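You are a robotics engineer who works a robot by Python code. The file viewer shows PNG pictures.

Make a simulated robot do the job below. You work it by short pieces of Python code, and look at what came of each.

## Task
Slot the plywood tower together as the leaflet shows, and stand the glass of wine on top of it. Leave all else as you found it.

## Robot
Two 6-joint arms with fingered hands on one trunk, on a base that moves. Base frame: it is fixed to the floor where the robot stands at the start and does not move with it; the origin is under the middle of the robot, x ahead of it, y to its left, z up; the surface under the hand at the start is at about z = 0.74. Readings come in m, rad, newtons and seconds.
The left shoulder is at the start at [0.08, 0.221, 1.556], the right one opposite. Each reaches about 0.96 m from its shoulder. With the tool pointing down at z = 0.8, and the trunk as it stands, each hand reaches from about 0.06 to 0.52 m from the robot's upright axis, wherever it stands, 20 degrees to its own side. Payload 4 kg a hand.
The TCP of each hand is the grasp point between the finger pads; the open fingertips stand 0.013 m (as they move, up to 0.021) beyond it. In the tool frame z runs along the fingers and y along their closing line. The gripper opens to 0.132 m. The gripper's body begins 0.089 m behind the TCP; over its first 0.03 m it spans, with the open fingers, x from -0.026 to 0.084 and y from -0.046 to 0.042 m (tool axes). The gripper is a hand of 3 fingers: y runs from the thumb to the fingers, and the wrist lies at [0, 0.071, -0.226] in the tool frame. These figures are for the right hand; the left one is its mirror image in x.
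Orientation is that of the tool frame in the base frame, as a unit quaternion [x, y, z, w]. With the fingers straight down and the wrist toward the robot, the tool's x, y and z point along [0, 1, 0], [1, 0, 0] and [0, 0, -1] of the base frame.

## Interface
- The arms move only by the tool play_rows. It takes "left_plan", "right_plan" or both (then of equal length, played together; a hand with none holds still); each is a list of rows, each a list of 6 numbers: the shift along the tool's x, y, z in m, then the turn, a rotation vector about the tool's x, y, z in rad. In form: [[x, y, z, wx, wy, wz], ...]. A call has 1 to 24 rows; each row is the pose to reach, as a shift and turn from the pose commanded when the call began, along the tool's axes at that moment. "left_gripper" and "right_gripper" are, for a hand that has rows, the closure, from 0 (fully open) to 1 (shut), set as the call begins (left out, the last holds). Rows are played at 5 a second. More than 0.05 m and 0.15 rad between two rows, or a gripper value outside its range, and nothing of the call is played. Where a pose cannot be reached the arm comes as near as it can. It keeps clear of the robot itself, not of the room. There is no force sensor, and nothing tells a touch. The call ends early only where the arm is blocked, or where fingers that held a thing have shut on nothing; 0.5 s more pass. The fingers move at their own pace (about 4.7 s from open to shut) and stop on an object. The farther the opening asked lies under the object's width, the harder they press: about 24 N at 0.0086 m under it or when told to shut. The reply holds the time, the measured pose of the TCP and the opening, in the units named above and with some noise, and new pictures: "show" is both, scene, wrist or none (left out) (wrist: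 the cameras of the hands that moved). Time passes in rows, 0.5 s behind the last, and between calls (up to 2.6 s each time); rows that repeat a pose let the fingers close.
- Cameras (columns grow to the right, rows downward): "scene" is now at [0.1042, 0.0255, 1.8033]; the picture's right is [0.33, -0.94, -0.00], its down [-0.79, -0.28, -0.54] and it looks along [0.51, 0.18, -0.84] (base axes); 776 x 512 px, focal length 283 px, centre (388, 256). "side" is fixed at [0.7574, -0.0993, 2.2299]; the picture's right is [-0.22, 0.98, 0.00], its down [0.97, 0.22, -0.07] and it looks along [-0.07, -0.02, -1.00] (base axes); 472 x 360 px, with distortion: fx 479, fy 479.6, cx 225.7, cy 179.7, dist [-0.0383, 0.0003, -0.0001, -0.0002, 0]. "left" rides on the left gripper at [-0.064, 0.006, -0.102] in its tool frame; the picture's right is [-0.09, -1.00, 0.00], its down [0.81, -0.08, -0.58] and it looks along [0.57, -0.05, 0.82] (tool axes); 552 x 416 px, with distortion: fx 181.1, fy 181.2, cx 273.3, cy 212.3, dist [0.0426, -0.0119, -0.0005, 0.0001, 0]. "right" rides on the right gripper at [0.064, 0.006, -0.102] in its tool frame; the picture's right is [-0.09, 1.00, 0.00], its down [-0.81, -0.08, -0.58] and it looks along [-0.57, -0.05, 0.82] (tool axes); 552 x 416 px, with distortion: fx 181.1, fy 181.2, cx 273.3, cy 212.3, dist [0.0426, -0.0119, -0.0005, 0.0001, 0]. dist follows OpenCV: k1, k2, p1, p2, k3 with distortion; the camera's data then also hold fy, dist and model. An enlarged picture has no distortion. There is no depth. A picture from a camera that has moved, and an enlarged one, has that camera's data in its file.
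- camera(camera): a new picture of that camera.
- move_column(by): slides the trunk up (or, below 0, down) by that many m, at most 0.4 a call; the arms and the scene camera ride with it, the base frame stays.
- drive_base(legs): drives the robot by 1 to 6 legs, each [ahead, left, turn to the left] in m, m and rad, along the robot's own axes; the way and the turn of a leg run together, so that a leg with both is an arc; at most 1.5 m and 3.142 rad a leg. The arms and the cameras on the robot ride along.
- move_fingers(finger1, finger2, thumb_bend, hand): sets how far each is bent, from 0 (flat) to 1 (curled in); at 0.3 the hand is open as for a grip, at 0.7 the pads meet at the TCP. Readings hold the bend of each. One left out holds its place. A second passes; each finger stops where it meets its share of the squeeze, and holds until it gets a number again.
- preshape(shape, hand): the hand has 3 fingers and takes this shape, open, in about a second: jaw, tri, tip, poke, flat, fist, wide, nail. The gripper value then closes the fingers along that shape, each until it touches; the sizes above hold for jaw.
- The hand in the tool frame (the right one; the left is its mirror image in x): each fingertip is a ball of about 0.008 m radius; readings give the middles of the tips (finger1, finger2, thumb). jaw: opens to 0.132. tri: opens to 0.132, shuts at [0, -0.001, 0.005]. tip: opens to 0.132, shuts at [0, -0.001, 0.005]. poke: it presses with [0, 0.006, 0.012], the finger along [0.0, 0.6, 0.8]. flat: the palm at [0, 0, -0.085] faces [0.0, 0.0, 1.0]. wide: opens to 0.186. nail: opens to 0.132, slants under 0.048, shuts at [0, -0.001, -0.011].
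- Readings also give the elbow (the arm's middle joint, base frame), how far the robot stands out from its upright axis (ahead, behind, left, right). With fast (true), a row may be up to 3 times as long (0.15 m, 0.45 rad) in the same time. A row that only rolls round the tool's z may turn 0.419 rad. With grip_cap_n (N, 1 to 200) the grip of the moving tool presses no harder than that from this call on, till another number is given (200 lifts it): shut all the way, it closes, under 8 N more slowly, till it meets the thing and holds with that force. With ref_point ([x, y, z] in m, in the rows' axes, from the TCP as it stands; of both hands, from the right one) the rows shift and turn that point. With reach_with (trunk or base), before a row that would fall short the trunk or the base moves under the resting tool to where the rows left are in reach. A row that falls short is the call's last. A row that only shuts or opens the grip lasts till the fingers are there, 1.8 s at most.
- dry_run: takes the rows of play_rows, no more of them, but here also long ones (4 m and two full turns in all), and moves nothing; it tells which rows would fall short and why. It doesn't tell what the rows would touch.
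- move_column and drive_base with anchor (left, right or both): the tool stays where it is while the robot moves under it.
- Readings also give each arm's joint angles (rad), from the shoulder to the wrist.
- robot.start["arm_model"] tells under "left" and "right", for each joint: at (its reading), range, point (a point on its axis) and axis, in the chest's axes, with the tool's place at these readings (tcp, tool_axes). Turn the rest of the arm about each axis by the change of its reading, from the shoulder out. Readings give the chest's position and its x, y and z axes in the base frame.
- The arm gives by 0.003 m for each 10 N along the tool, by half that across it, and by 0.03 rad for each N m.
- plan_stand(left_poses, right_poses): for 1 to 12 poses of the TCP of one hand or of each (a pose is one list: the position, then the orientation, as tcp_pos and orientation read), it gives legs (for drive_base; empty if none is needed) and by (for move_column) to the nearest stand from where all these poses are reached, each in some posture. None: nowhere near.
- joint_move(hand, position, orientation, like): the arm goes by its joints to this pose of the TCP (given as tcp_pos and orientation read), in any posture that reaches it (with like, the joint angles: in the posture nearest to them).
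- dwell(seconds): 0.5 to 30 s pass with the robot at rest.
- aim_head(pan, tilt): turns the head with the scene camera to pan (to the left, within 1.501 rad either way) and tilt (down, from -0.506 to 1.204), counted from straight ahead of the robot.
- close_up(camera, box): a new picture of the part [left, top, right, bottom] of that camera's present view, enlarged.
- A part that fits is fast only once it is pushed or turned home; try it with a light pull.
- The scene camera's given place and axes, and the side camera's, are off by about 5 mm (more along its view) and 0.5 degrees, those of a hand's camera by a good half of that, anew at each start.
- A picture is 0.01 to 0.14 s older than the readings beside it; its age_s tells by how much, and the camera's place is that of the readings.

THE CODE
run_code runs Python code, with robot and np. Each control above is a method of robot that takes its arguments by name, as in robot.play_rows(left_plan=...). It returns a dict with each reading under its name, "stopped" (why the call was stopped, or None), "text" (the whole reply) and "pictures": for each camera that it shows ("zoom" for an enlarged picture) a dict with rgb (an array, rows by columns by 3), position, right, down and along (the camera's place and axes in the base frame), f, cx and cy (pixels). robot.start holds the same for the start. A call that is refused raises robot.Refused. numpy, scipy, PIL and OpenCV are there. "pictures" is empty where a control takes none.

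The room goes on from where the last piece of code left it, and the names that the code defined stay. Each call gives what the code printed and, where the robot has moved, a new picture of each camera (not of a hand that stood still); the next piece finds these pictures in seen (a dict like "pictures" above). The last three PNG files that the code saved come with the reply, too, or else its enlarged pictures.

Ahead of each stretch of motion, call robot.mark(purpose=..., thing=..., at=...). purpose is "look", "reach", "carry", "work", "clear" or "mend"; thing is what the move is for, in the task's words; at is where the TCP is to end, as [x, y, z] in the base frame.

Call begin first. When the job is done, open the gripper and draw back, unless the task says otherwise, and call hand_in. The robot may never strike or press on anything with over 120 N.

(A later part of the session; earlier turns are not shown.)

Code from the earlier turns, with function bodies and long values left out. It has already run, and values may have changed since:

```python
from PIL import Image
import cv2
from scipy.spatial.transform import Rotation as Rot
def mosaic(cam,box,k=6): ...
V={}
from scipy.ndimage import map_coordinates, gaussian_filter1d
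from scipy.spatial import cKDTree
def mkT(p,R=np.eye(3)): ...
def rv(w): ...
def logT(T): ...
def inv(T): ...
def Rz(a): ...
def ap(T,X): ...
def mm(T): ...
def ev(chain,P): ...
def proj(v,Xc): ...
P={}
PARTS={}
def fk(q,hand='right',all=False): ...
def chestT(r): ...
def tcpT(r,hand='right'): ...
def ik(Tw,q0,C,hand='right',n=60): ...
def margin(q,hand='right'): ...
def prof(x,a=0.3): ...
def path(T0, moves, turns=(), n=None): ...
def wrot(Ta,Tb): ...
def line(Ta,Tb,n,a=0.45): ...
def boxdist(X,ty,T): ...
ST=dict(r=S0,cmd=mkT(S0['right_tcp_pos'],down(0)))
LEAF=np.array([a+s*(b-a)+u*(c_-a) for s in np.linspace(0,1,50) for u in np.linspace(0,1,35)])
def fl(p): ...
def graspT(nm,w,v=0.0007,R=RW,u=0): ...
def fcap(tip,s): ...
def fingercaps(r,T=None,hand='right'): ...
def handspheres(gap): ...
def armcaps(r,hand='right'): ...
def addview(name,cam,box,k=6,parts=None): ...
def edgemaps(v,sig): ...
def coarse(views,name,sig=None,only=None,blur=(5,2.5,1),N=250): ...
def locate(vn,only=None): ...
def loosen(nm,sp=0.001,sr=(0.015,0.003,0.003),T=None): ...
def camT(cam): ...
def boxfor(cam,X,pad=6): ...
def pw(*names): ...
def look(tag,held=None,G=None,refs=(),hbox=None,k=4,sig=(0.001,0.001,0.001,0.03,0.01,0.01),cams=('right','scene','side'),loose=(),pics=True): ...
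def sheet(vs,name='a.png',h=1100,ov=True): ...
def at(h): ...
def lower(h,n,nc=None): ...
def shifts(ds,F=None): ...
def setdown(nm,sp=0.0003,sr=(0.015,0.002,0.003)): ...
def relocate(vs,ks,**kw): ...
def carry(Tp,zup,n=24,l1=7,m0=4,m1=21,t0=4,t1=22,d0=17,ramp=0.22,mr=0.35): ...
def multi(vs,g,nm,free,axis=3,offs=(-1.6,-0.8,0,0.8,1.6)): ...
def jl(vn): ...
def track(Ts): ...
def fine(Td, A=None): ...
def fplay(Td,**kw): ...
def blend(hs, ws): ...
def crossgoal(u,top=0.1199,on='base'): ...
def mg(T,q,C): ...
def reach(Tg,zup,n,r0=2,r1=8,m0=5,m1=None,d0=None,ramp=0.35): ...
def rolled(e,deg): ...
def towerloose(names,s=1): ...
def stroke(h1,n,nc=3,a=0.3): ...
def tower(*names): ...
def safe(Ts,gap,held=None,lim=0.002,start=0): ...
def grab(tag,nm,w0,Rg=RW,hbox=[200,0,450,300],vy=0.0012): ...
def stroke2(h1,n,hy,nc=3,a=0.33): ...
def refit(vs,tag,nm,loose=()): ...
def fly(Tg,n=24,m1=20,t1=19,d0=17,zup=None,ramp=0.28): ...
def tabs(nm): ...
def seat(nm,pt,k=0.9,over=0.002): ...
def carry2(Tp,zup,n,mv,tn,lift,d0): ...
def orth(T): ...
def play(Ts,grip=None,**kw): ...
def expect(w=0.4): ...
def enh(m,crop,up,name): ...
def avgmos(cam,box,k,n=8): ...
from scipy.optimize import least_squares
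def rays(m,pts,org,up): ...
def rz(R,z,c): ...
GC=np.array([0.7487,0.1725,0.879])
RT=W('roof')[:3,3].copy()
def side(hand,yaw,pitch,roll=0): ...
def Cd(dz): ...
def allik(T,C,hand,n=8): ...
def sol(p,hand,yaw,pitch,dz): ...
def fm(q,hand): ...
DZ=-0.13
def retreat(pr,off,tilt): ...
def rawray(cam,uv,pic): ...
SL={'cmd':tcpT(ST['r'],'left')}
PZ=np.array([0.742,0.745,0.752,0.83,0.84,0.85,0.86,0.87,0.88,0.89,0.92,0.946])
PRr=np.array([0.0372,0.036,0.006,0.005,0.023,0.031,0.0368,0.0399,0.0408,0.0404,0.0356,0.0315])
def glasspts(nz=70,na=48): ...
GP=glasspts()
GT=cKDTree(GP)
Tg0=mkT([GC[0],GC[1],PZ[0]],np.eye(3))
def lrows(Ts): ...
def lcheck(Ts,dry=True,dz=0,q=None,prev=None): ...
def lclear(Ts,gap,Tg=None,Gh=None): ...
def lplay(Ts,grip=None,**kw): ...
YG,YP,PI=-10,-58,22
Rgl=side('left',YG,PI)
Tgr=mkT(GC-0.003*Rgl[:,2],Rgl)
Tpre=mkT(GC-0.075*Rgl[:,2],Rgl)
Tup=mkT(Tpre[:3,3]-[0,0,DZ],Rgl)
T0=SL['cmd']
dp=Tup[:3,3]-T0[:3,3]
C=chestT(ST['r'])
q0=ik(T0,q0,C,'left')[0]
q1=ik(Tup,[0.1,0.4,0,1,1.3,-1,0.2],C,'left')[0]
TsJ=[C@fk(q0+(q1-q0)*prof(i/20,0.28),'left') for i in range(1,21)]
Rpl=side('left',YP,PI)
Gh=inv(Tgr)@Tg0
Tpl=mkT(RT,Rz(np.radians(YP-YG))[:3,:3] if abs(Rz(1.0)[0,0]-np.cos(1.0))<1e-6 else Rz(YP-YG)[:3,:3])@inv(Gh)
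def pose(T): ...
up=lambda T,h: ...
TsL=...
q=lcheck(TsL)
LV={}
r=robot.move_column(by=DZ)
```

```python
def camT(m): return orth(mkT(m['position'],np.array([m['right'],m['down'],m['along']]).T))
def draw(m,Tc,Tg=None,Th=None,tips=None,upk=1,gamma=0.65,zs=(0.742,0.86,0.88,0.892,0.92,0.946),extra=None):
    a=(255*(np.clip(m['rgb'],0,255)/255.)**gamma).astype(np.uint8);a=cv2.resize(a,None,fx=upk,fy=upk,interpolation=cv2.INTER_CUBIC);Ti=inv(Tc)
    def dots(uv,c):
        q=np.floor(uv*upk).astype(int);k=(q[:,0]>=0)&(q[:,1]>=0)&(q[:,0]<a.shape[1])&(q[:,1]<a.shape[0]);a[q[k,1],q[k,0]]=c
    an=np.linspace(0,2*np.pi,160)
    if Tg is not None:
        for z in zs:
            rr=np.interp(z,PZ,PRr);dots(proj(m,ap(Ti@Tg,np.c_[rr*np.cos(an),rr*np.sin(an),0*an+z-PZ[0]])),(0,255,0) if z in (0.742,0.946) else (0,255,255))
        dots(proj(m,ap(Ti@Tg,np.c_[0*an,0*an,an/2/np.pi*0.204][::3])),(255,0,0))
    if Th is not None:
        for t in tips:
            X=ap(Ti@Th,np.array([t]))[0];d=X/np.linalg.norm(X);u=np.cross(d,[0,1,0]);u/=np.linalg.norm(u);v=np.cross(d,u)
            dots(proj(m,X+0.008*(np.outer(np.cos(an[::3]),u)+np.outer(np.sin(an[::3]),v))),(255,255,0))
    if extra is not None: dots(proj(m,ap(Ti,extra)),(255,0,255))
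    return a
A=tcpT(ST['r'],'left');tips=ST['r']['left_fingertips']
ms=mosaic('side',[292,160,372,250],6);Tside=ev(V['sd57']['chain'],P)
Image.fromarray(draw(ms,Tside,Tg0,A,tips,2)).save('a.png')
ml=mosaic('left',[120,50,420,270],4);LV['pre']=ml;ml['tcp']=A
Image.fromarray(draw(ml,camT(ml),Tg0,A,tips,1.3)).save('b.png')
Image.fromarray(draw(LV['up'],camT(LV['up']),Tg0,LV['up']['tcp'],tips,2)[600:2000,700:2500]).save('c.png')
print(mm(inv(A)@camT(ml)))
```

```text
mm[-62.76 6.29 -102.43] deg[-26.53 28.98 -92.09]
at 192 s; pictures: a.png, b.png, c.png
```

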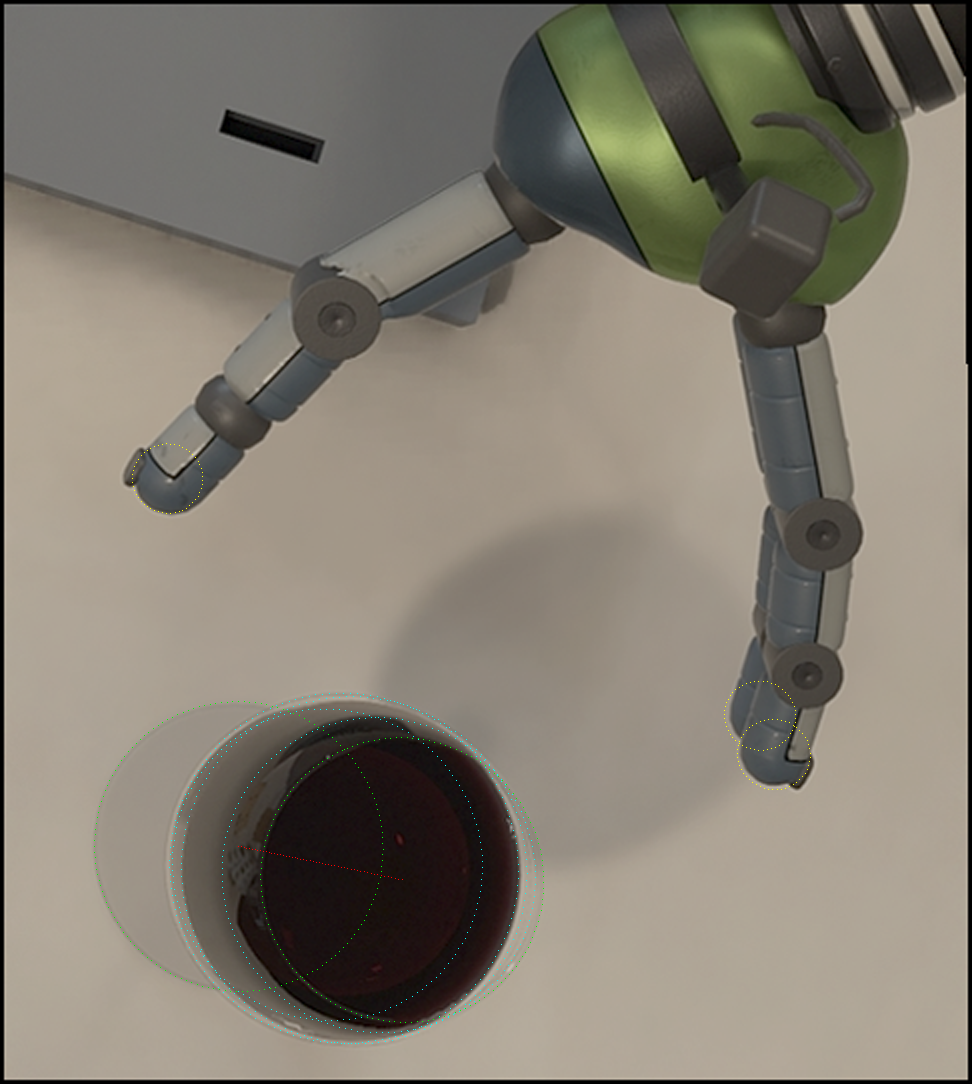

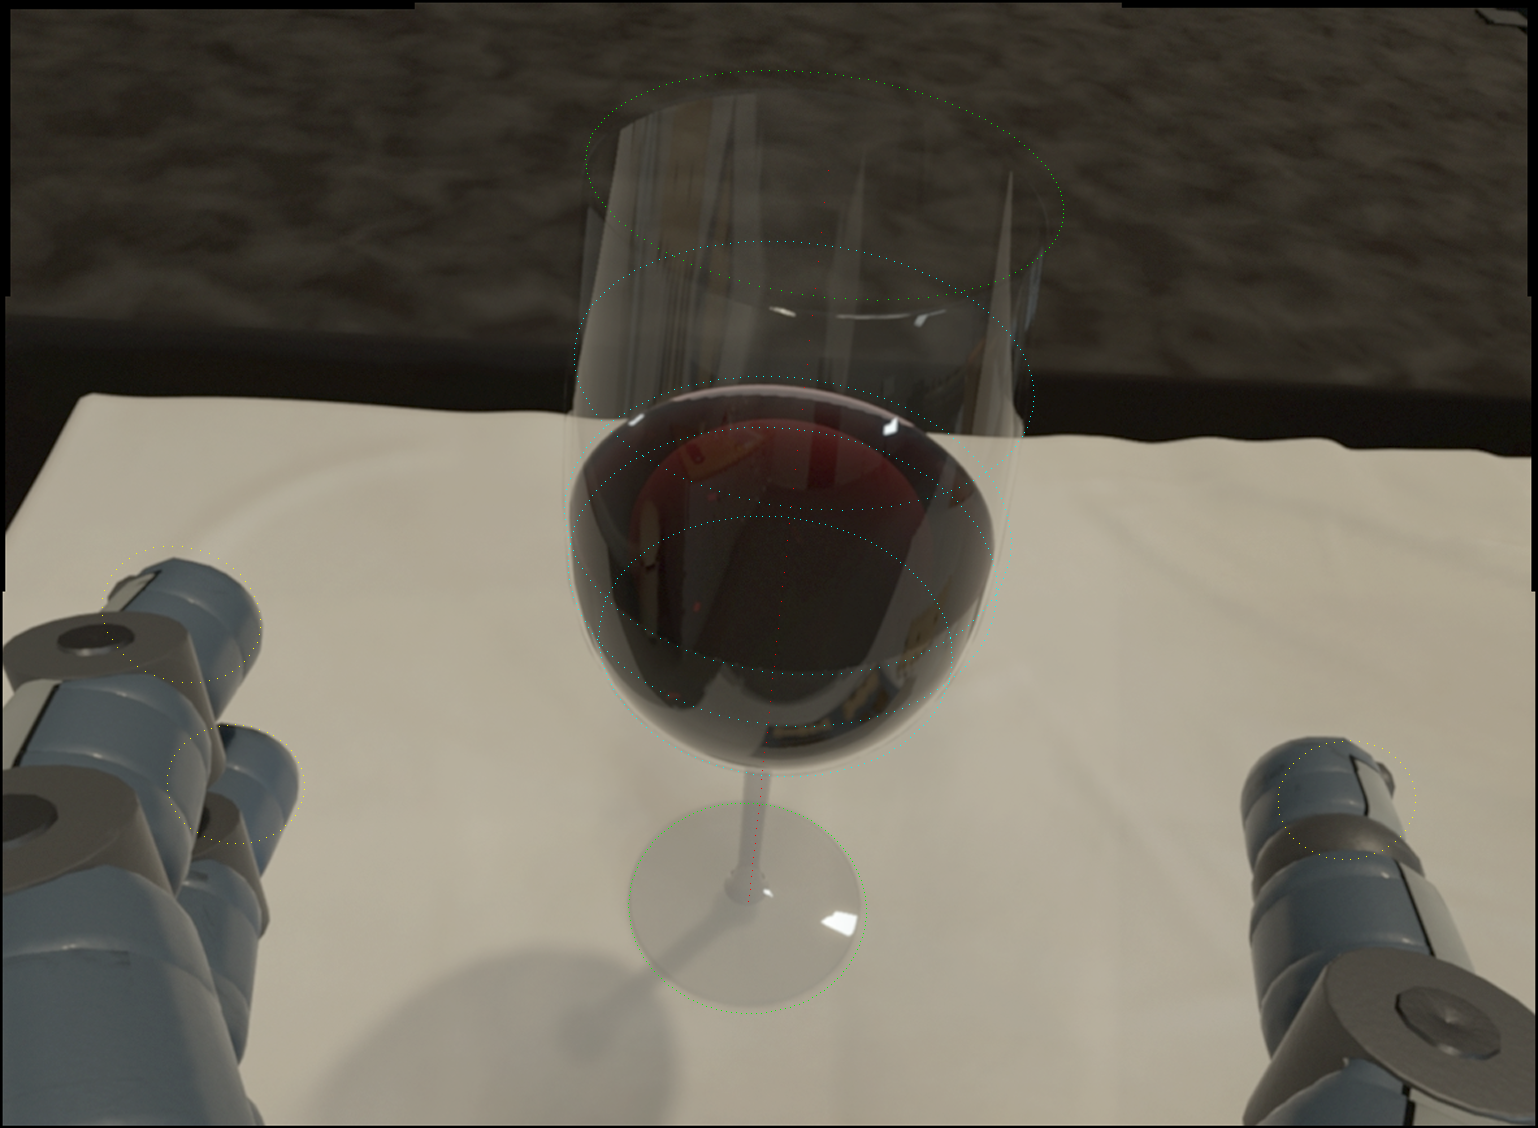

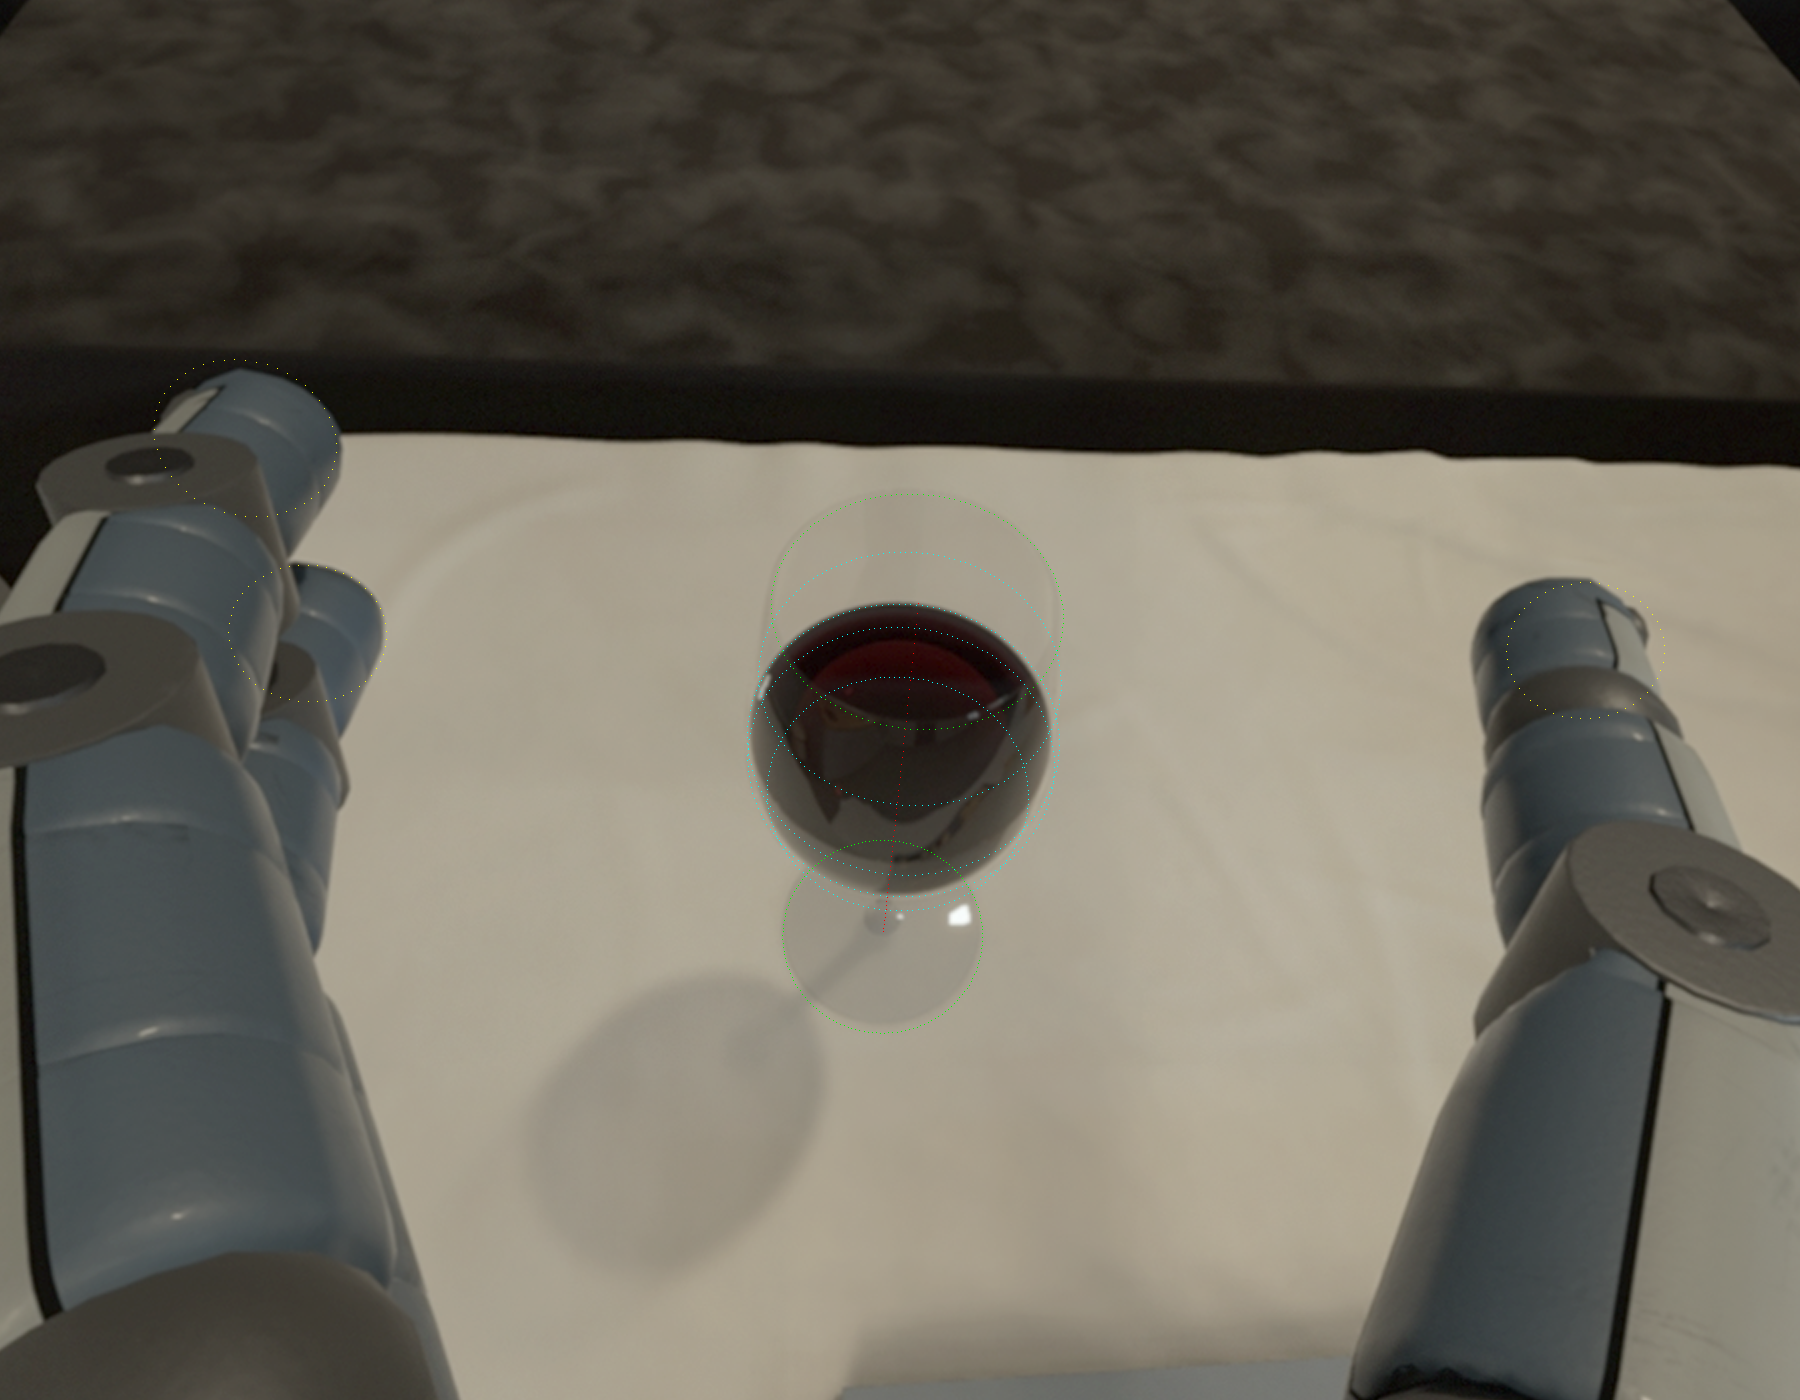

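```python
GC[2]=0.879
SL['off']=A[:3,3]-SL['cmd'][:3,3];SL['off']=(SL['off']+np.array([-0.0009,-0.0003,0.0024]))/2
SL['cmd']=mkT(SL['cmd'][:3,3]+SL['off'],SL['cmd'][:3,:3])
Tgr=mkT(GC-0.002*Rgl[:,2]-0.0005*Rgl[:,1],Rgl)
TsL=line(SL['cmd'],Tgr,7);lcheck(TsL);lclear(TsL,0.1,Tg0)
robot.mark(purpose='reach',thing='glass of wine',at=fl(Tgr[:3,3]))
r=lplay(TsL,grip=0.24)
A=tcpT(r,'left');tips=r['left_fingertips'];print(tips,'bowl in tool',ap(inv(A),GC)*1000)
ms=mosaic('side',[285,185,365,265],6)
Image.fromarray(draw(ms,Tside,Tg0,A,tips,2)).save('a.png')
ml=mosaic('left',[110,0,440,330],4);LV['in']=ml;ml['tcp']=A
Image.fromarray(draw(ml,camT(ml),Tg0,A,tips,1)).save('b.png')
```

```text
margins [0.93 0.94 0.96 0.98 1.   0.97 0.97] qend [ 0.12  0.33  0.    1.    1.38 -0.99  0.15] max step [0.019 0.   ] max dq [0.01 0.06 0.   0.1  0.03 0.02 0.04]
dry: every row is in reach
left fingertips at the last pose, as now bent (base frame): [[0.769, 0.243, 0.888], [0.76, 0.245, 0.866], [0.737, 0.098, 0.878]]
clear: hand-rack 122.4@6, hand-glass 8.4@4
t 193.8 stopped: None | tcp [0.7453, 0.1717, 0.8787] err [-1.5 -0.6 -1. ] [ 0.12  0.   -0.02] gap 0.0993 trunk [-0.679, 0.161]
[[-0.0122, 0.0577, 0.0058], [0.012, 0.0582, 0.0063], [-0.0005, -0.0592, 0.0047]] bowl in tool [-1.4788  1.3801  2.8633]
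at 194 s; pictures: scene, left, side, a.png, b.png
```

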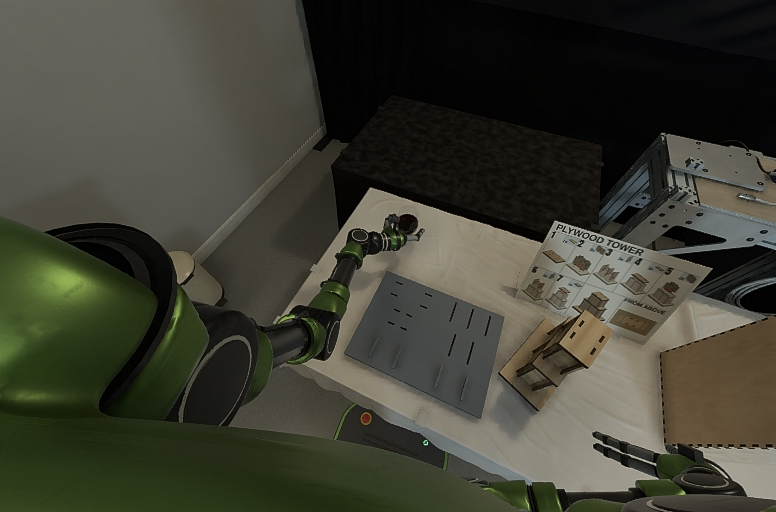

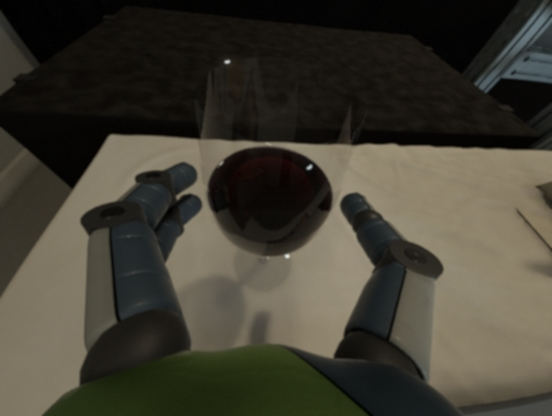

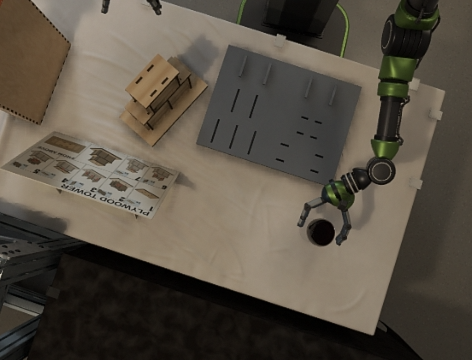

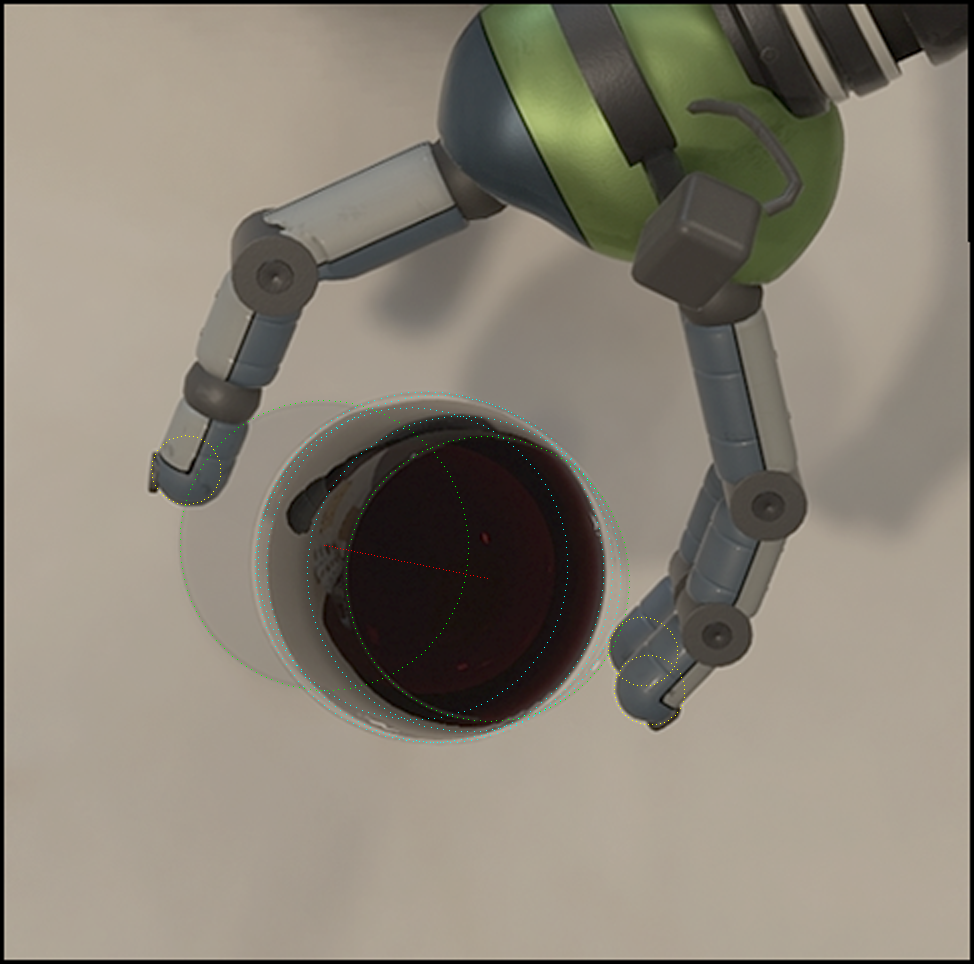

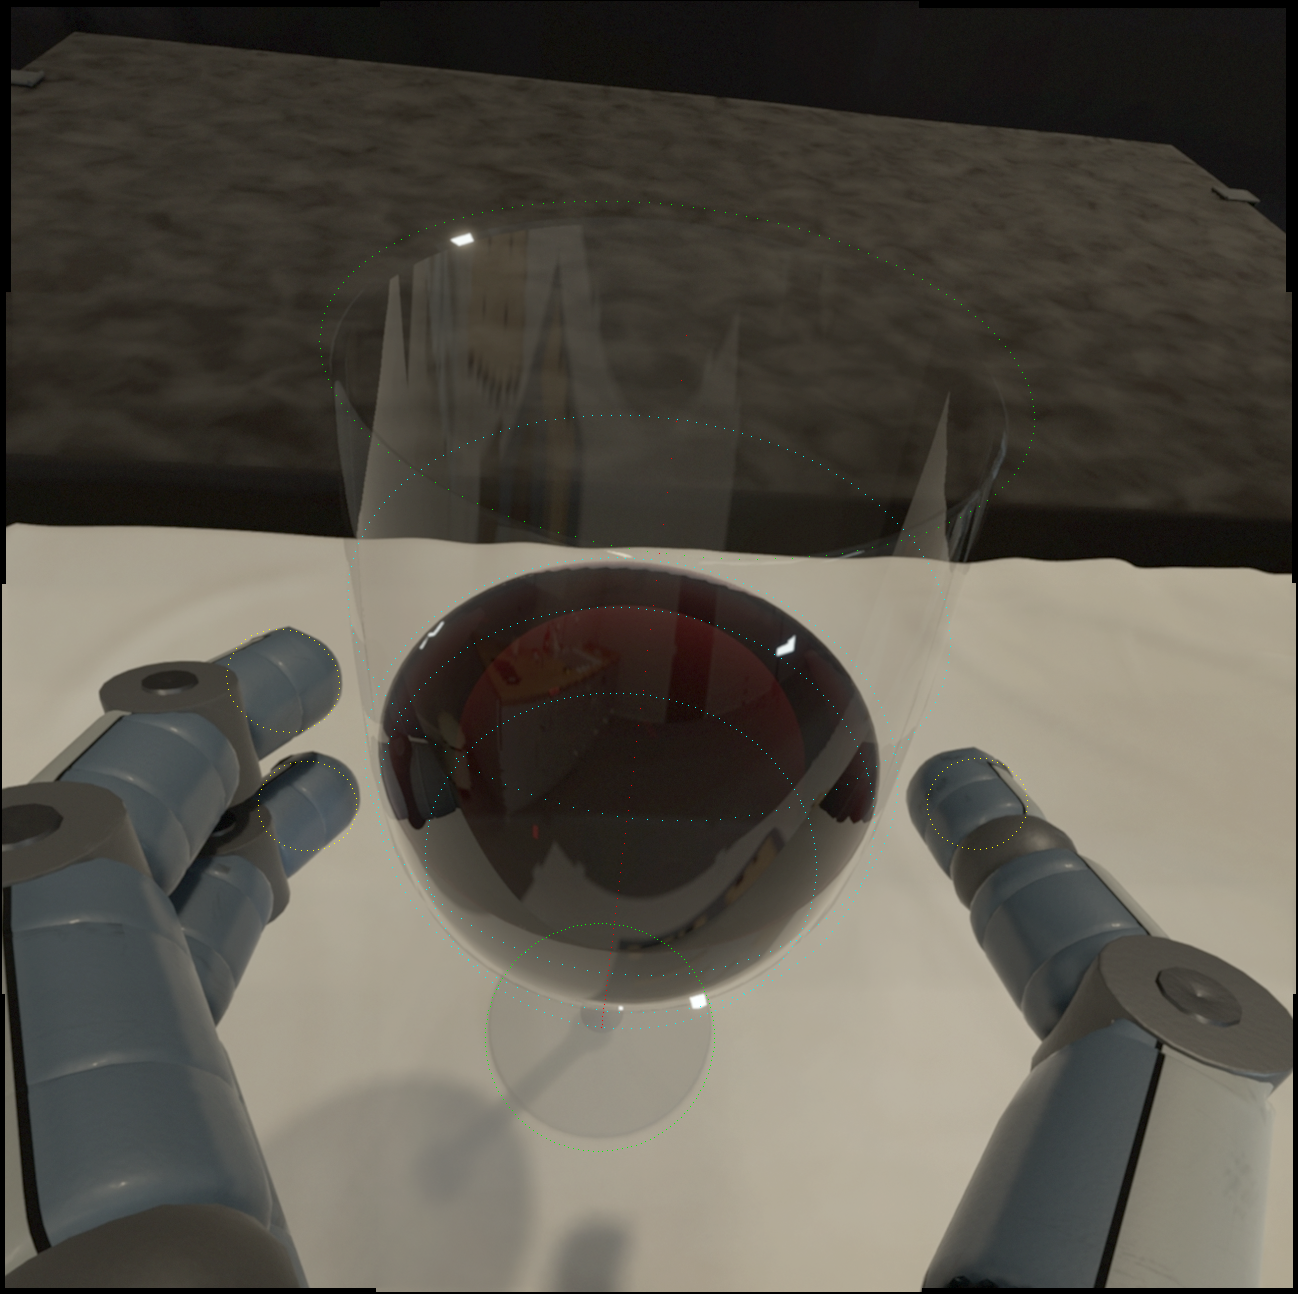

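```python
r=lplay([SL['cmd']],grip=1.0,grip_cap_n=14)
A=tcpT(r,'left');tips=r['left_fingertips'];print(tips,'bowl in tool',ap(inv(A),GC)*1000,r['left_bend'])
ms=mosaic('side',[285,185,365,265],6)
Image.fromarray(draw(ms,Tside,Tg0,A,tips,2,zs=(0.742,0.88,0.946))).save('a.png')
ml=mosaic('left',[110,0,440,330],4);LV['grip']=ml;ml['tcp']=A
Image.fromarray(draw(ml,camT(ml),Tg0,A,tips,1,zs=(0.742,0.88,0.946))).save('b.png')
```

```text
t 195.6 stopped: None | tcp [0.7452, 0.1714, 0.8785] err [-1.6 -0.9 -1.2] [ 0.19  0.09 -0.12] gap 0.0737 trunk [-0.679, 0.161]
[[-0.012, 0.046, 0.0045], [0.0133, 0.0454, 0.0059], [-0.0004, -0.0453, 0.0036]] bowl in tool [-1.6833  1.6995  2.8263] [0.47, 0.47, 0.48]
at 196 s; pictures: scene, left, side, a.png, b.png
```

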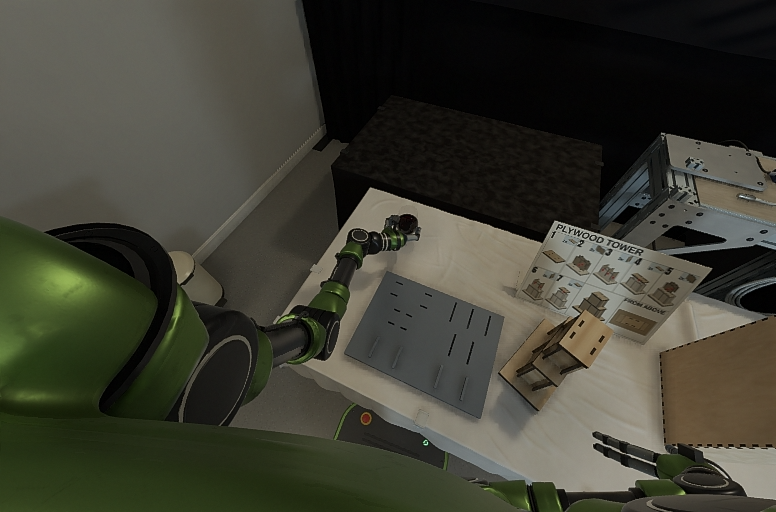

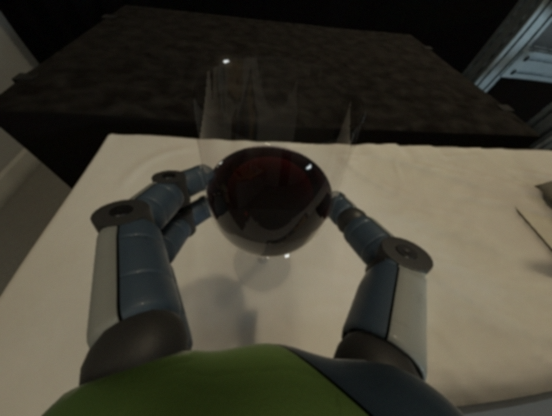

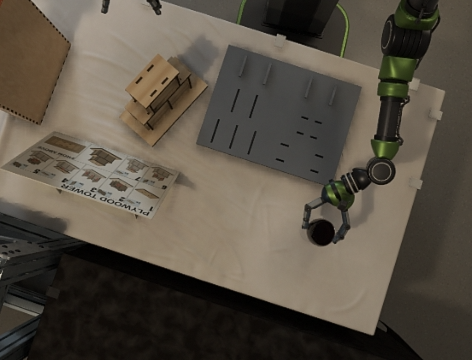

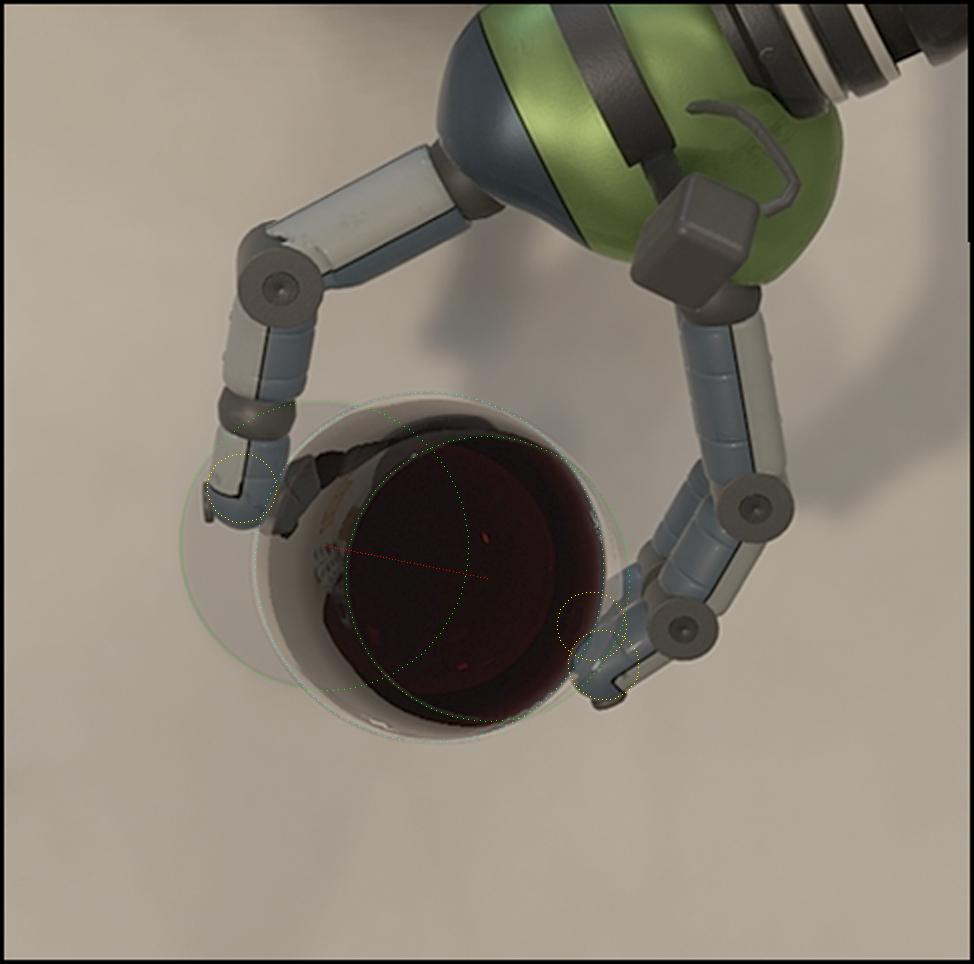

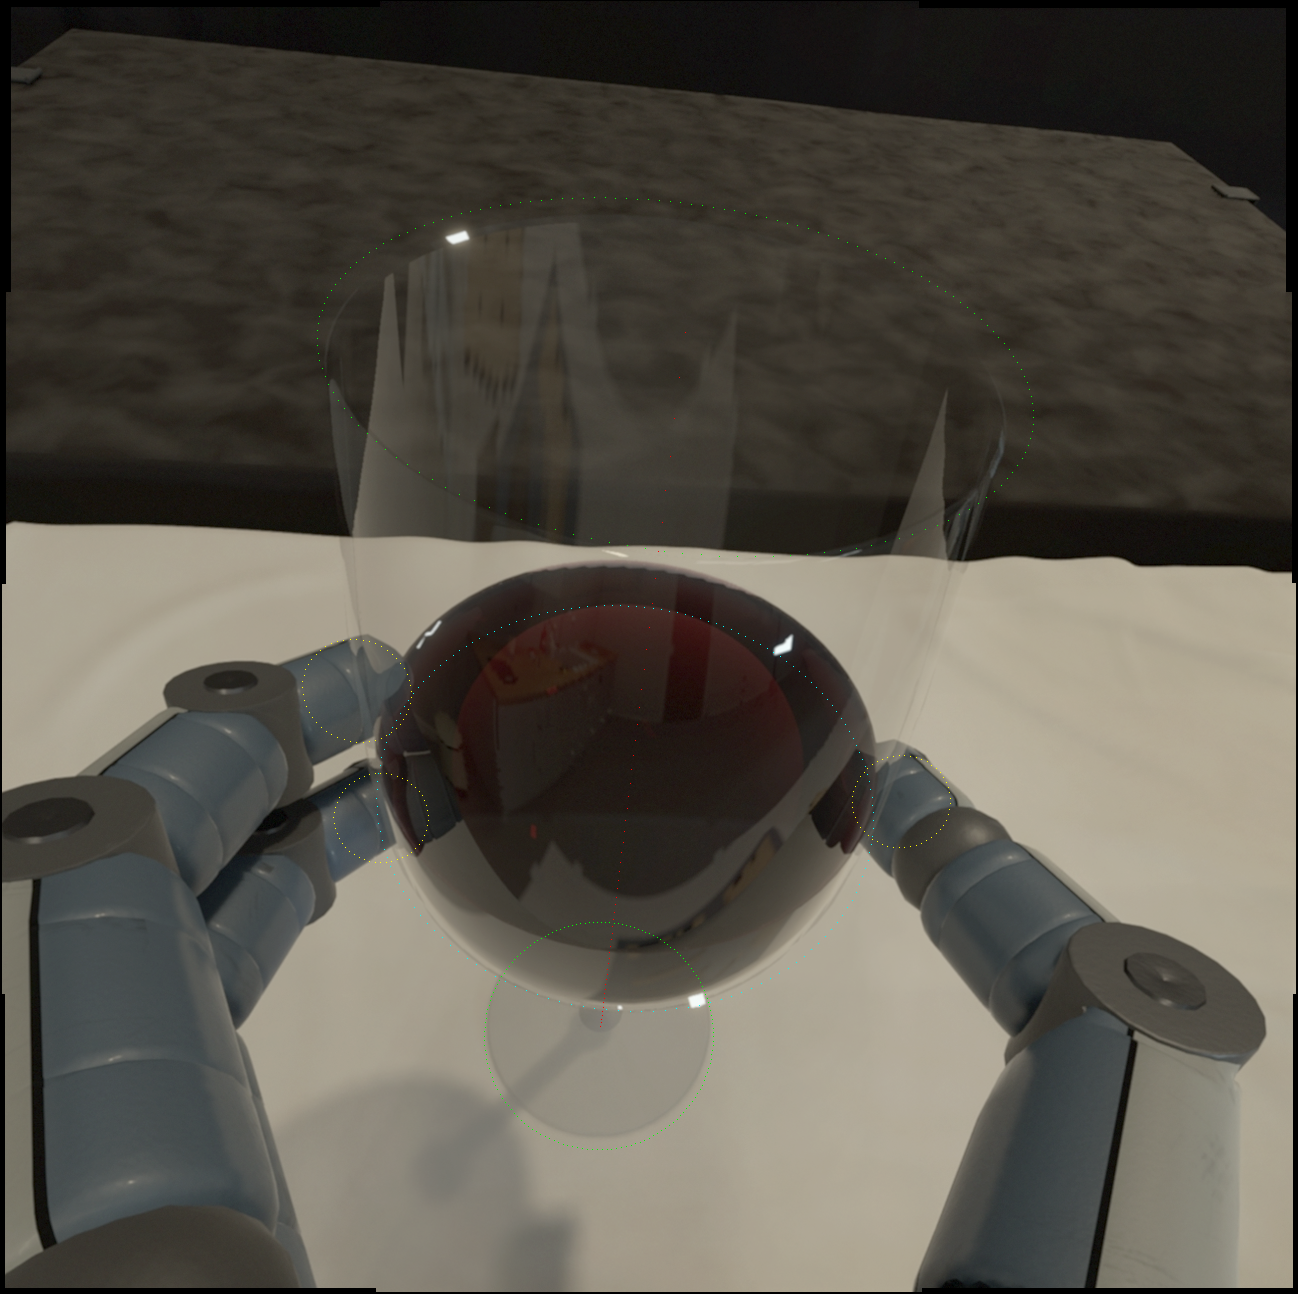

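```python
Gh=inv(A)@Tg0;A_gr=A.copy()
robot.mark(purpose='carry',thing='glass of wine',at=fl(RT+[0,0,0.136]))
r=lplay([up(SL['cmd'],h) for h in (0.001,0.004,0.010,0.016,0.020)])
A=tcpT(r,'left');tips=r['left_fingertips'];print(tips,r['left_bend'],mm(A@Gh))
ms=mosaic('side',[285,185,365,265],6)
Image.fromarray(draw(ms,Tside,A@Gh,A,tips,2,zs=(0.742,0.88,0.946))).save('a.png')
ml=mosaic('left',[110,0,440,330],4);LV['lift']=ml;ml['tcp']=A
Image.fromarray(draw(ml,camT(ml),A@Gh,A,tips,1,zs=(0.742,0.88,0.946))).save('b.png')
```

```text
t 197.0 stopped: None | tcp [0.7473, 0.1713, 0.8982] err [ 0.5 -1.  -1.5] [ 0.19  0.09 -0.12] gap 0.0731 trunk [-0.679, 0.161]
[[-0.012, 0.046, 0.0045], [0.0133, 0.0454, 0.0059], [-0.0004, -0.0453, 0.0036]] [0.47, 0.47, 0.48] mm[750.80 172.40 761.70] deg[0.00 0.00 0.00]
at 197 s; pictures: scene, left, side, a.png, b.png
```

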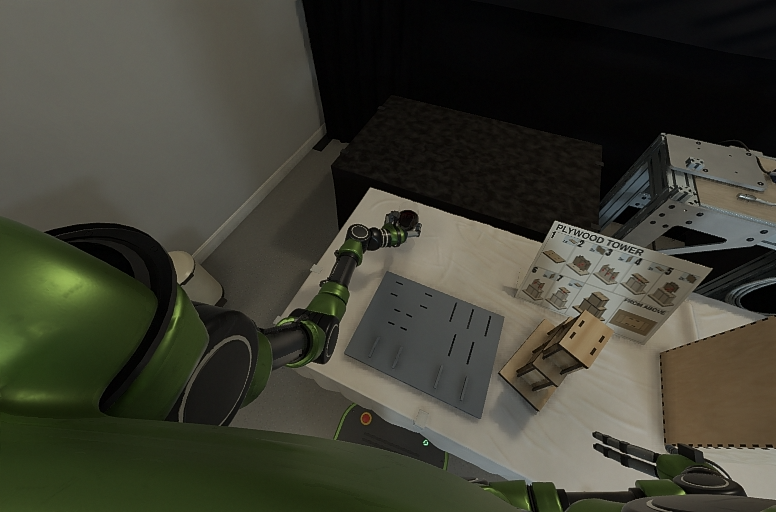

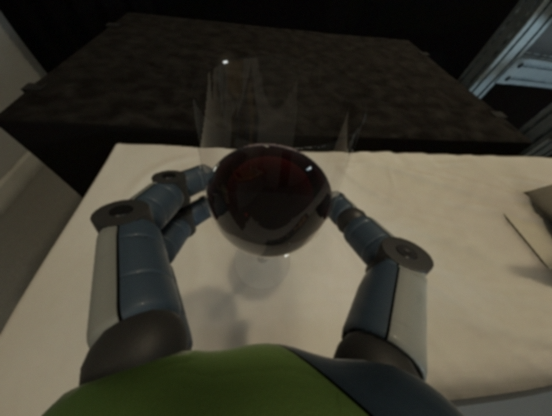

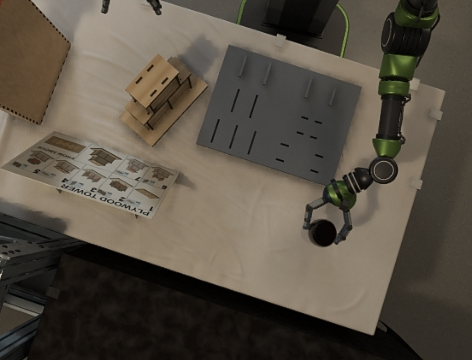

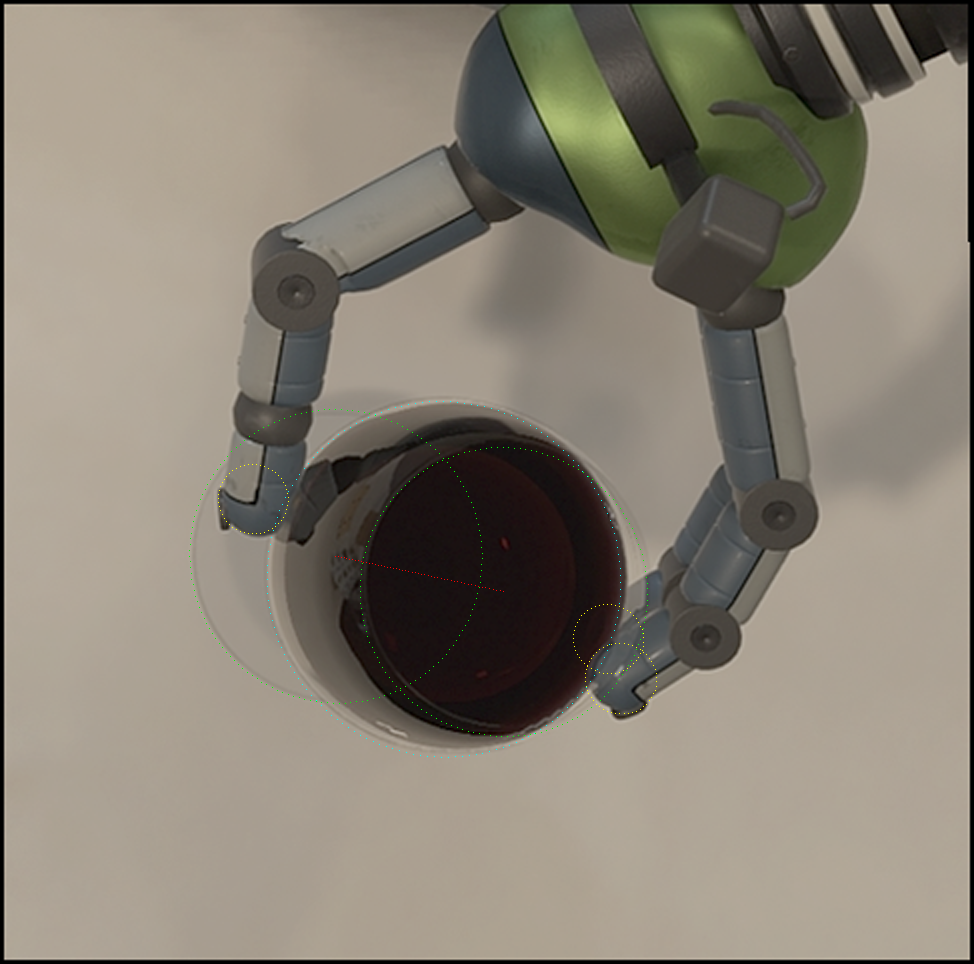

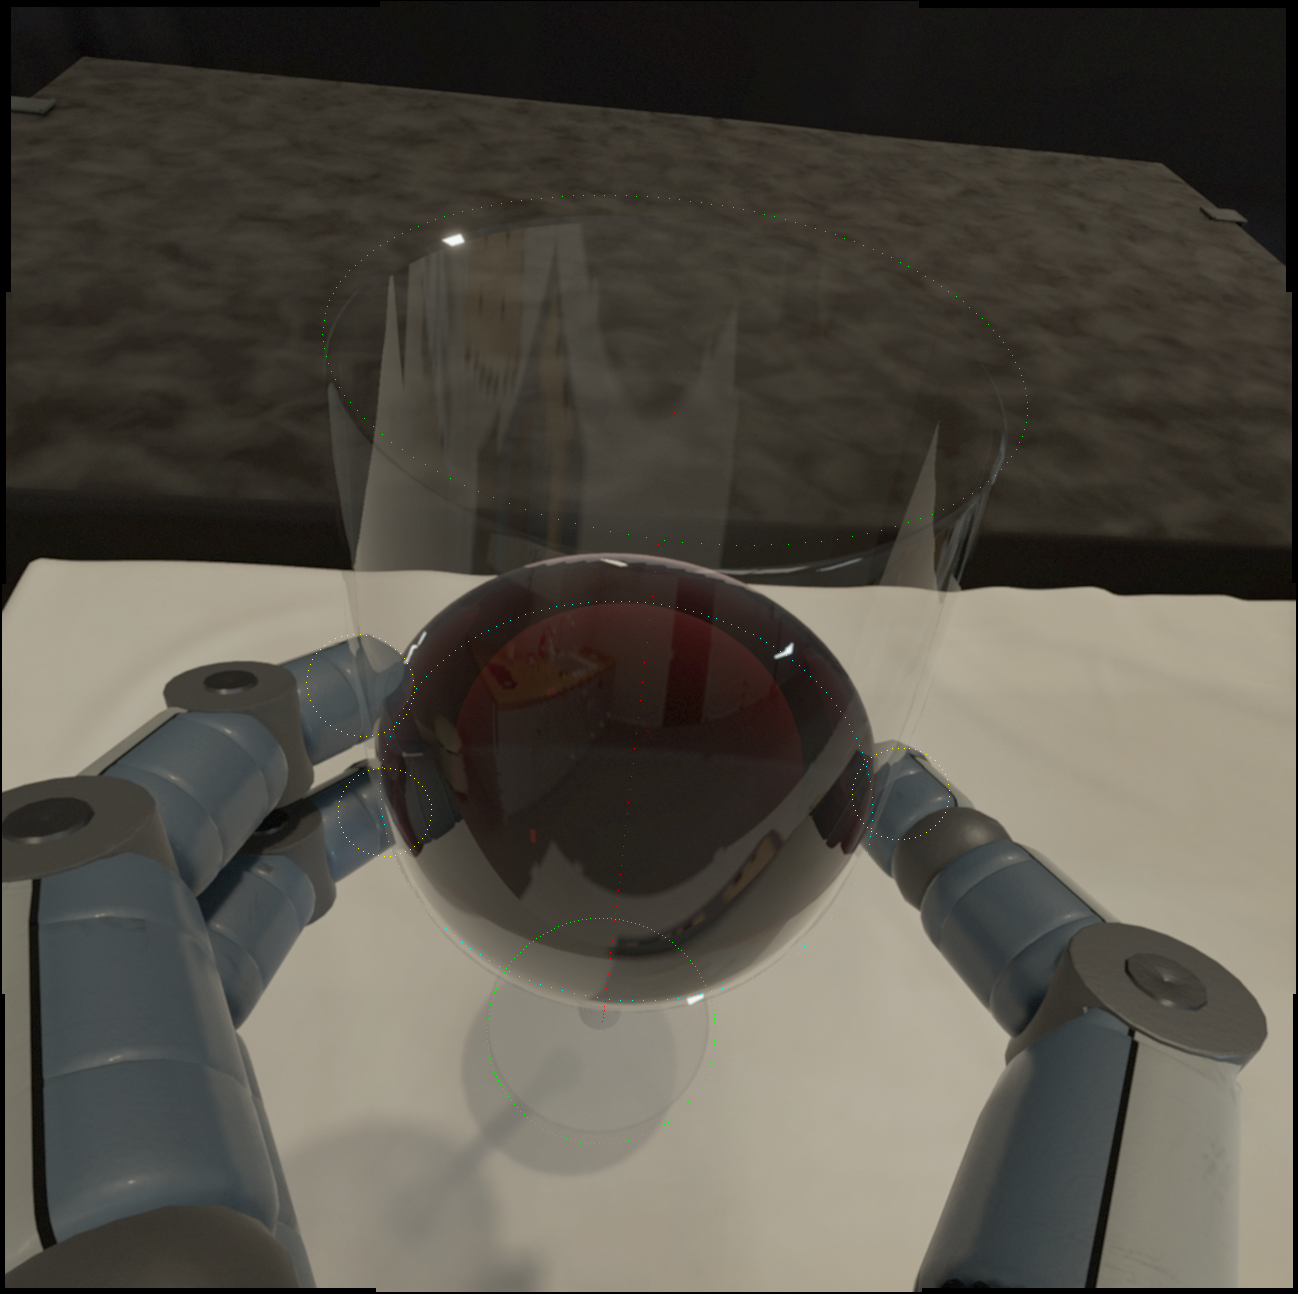

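```python
def footedge(m,c=(599,1025),rad=111):
    g=m['rgb'].astype(np.float32).mean(2);pts=[]
    for a in np.radians(np.arange(-5,186,3.)):
        rr=np.arange(rad-16,rad+16,0.5);pr=np.mean([map_coordinates(g,[c[1]+rr*np.sin(a+d)-.5,c[0]+rr*np.cos(a+d)-.5],order=1) for d in np.linspace(-.025,.025,5)],0)
        s=gaussian_filter1d(pr,2.5,order=2);j=s[5:-5].argmax()+5;pts.append((c[0]+rr[j]*np.cos(a),c[1]+rr[j]*np.sin(a)))
    pts=np.array(pts);s=least_squares(lambda x:np.linalg.norm(pts-x[:2],axis=1)-x[2],[*c,rad],loss='cauchy',f_scale=0.5);return np.round(s.x,2)
ml=mosaic('left',[110,0,440,330],4);LV['lift2']=ml
for k in ('in','grip','lift','lift2'):print(k,footedge(LV[k]))
T0=SL['cmd'];Rc=rv(np.radians(0.5)*Rgl[:,1]+np.radians(-0.15)*np.array([np.cos(np.radians(YG)),np.sin(np.radians(YG)),0]))
Ry=rv(np.array([0,0,np.radians(YP-YG)]))
hold=A_gr[:3,3]-Tg0[:3,3];print('tcp from foot',hold)
errm=np.array([-0.0005,-0.0008,-0.0013])
Tend=mkT(RT+Ry@hold+[0,0,0.016]-errm*[0.5,0.5,1],Ry@Rc@T0[:3,:3]);dp=Tend[:3,3]-T0[:3,3]
TsL=path(T0,[([dp[0],dp[1],0],0,24,0.3),([0,0,dp[2]+0.02],0,17,0.35),([0,0,-0.02],17,24)],[(wrot(T0,Tend),0,24,0.3)])
lcheck(TsL);lclear(TsL,0.075,None,Gh)
pp=np.array([T0[:3,3]]*2+[T[:3,3] for T in TsL]+[Tend[:3,3]]);print('max acc',np.abs(np.diff(pp,2,axis=0)).max(0)*25)
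for i in range(12,24,2):lclear([TsL[i]],0.075,None,Gh)
```

```text
in [ 599.53 1026.43  110.27]
grip [ 598.4  1025.28  110.42]
lift [ 597.54 1022.39  110.01]
lift2 [ 597.51 1022.29  110.05]
tcp from foot [-0.0035 -0.0011  0.1365]
margins [1.   0.99 0.98 0.96 0.94 0.91 0.88 0.86 0.8  0.74 0.68 0.63 0.61 0.6  0.6  0.63 0.66 0.7  0.75 0.78 0.79 0.8  0.81 0.81] qend [-0.84  0.4   0.    1.7   0.94 -1.2   1.01] max step [0.044 0.05 ] max dq [0.06 0.03 0.   0.11 0.04 0.03 0.08]
dry: every row is in reach
left fingertips at the last pose, as now bent (base frame): [[0.501, -0.349, 1.155], [0.496, -0.341, 1.133], [0.421, -0.392, 1.144]]
clear: hand-rack 142.5@0, glass-rack 102.0@4, glass-roof 17.0@23, glass-deck 118.8@23, hand-roof 132.7@23
max acc [0.0909 0.169  0.1559]
clear: 
clear: glass-roof 126.4@0
clear: glass-deck 147.8@0, glass-roof 61.6@0
clear: glass-deck 136.2@0, glass-roof 34.3@0
clear: hand-roof 141.0@0, glass-deck 126.2@0, glass-roof 24.4@0
clear: hand-roof 133.1@0, glass-deck 119.2@0, glass-roof 17.4@0
at 197 s; pictures: scene, side, 1161_zoom.png, 1162_zoom.png, 1163_zoom.png
```

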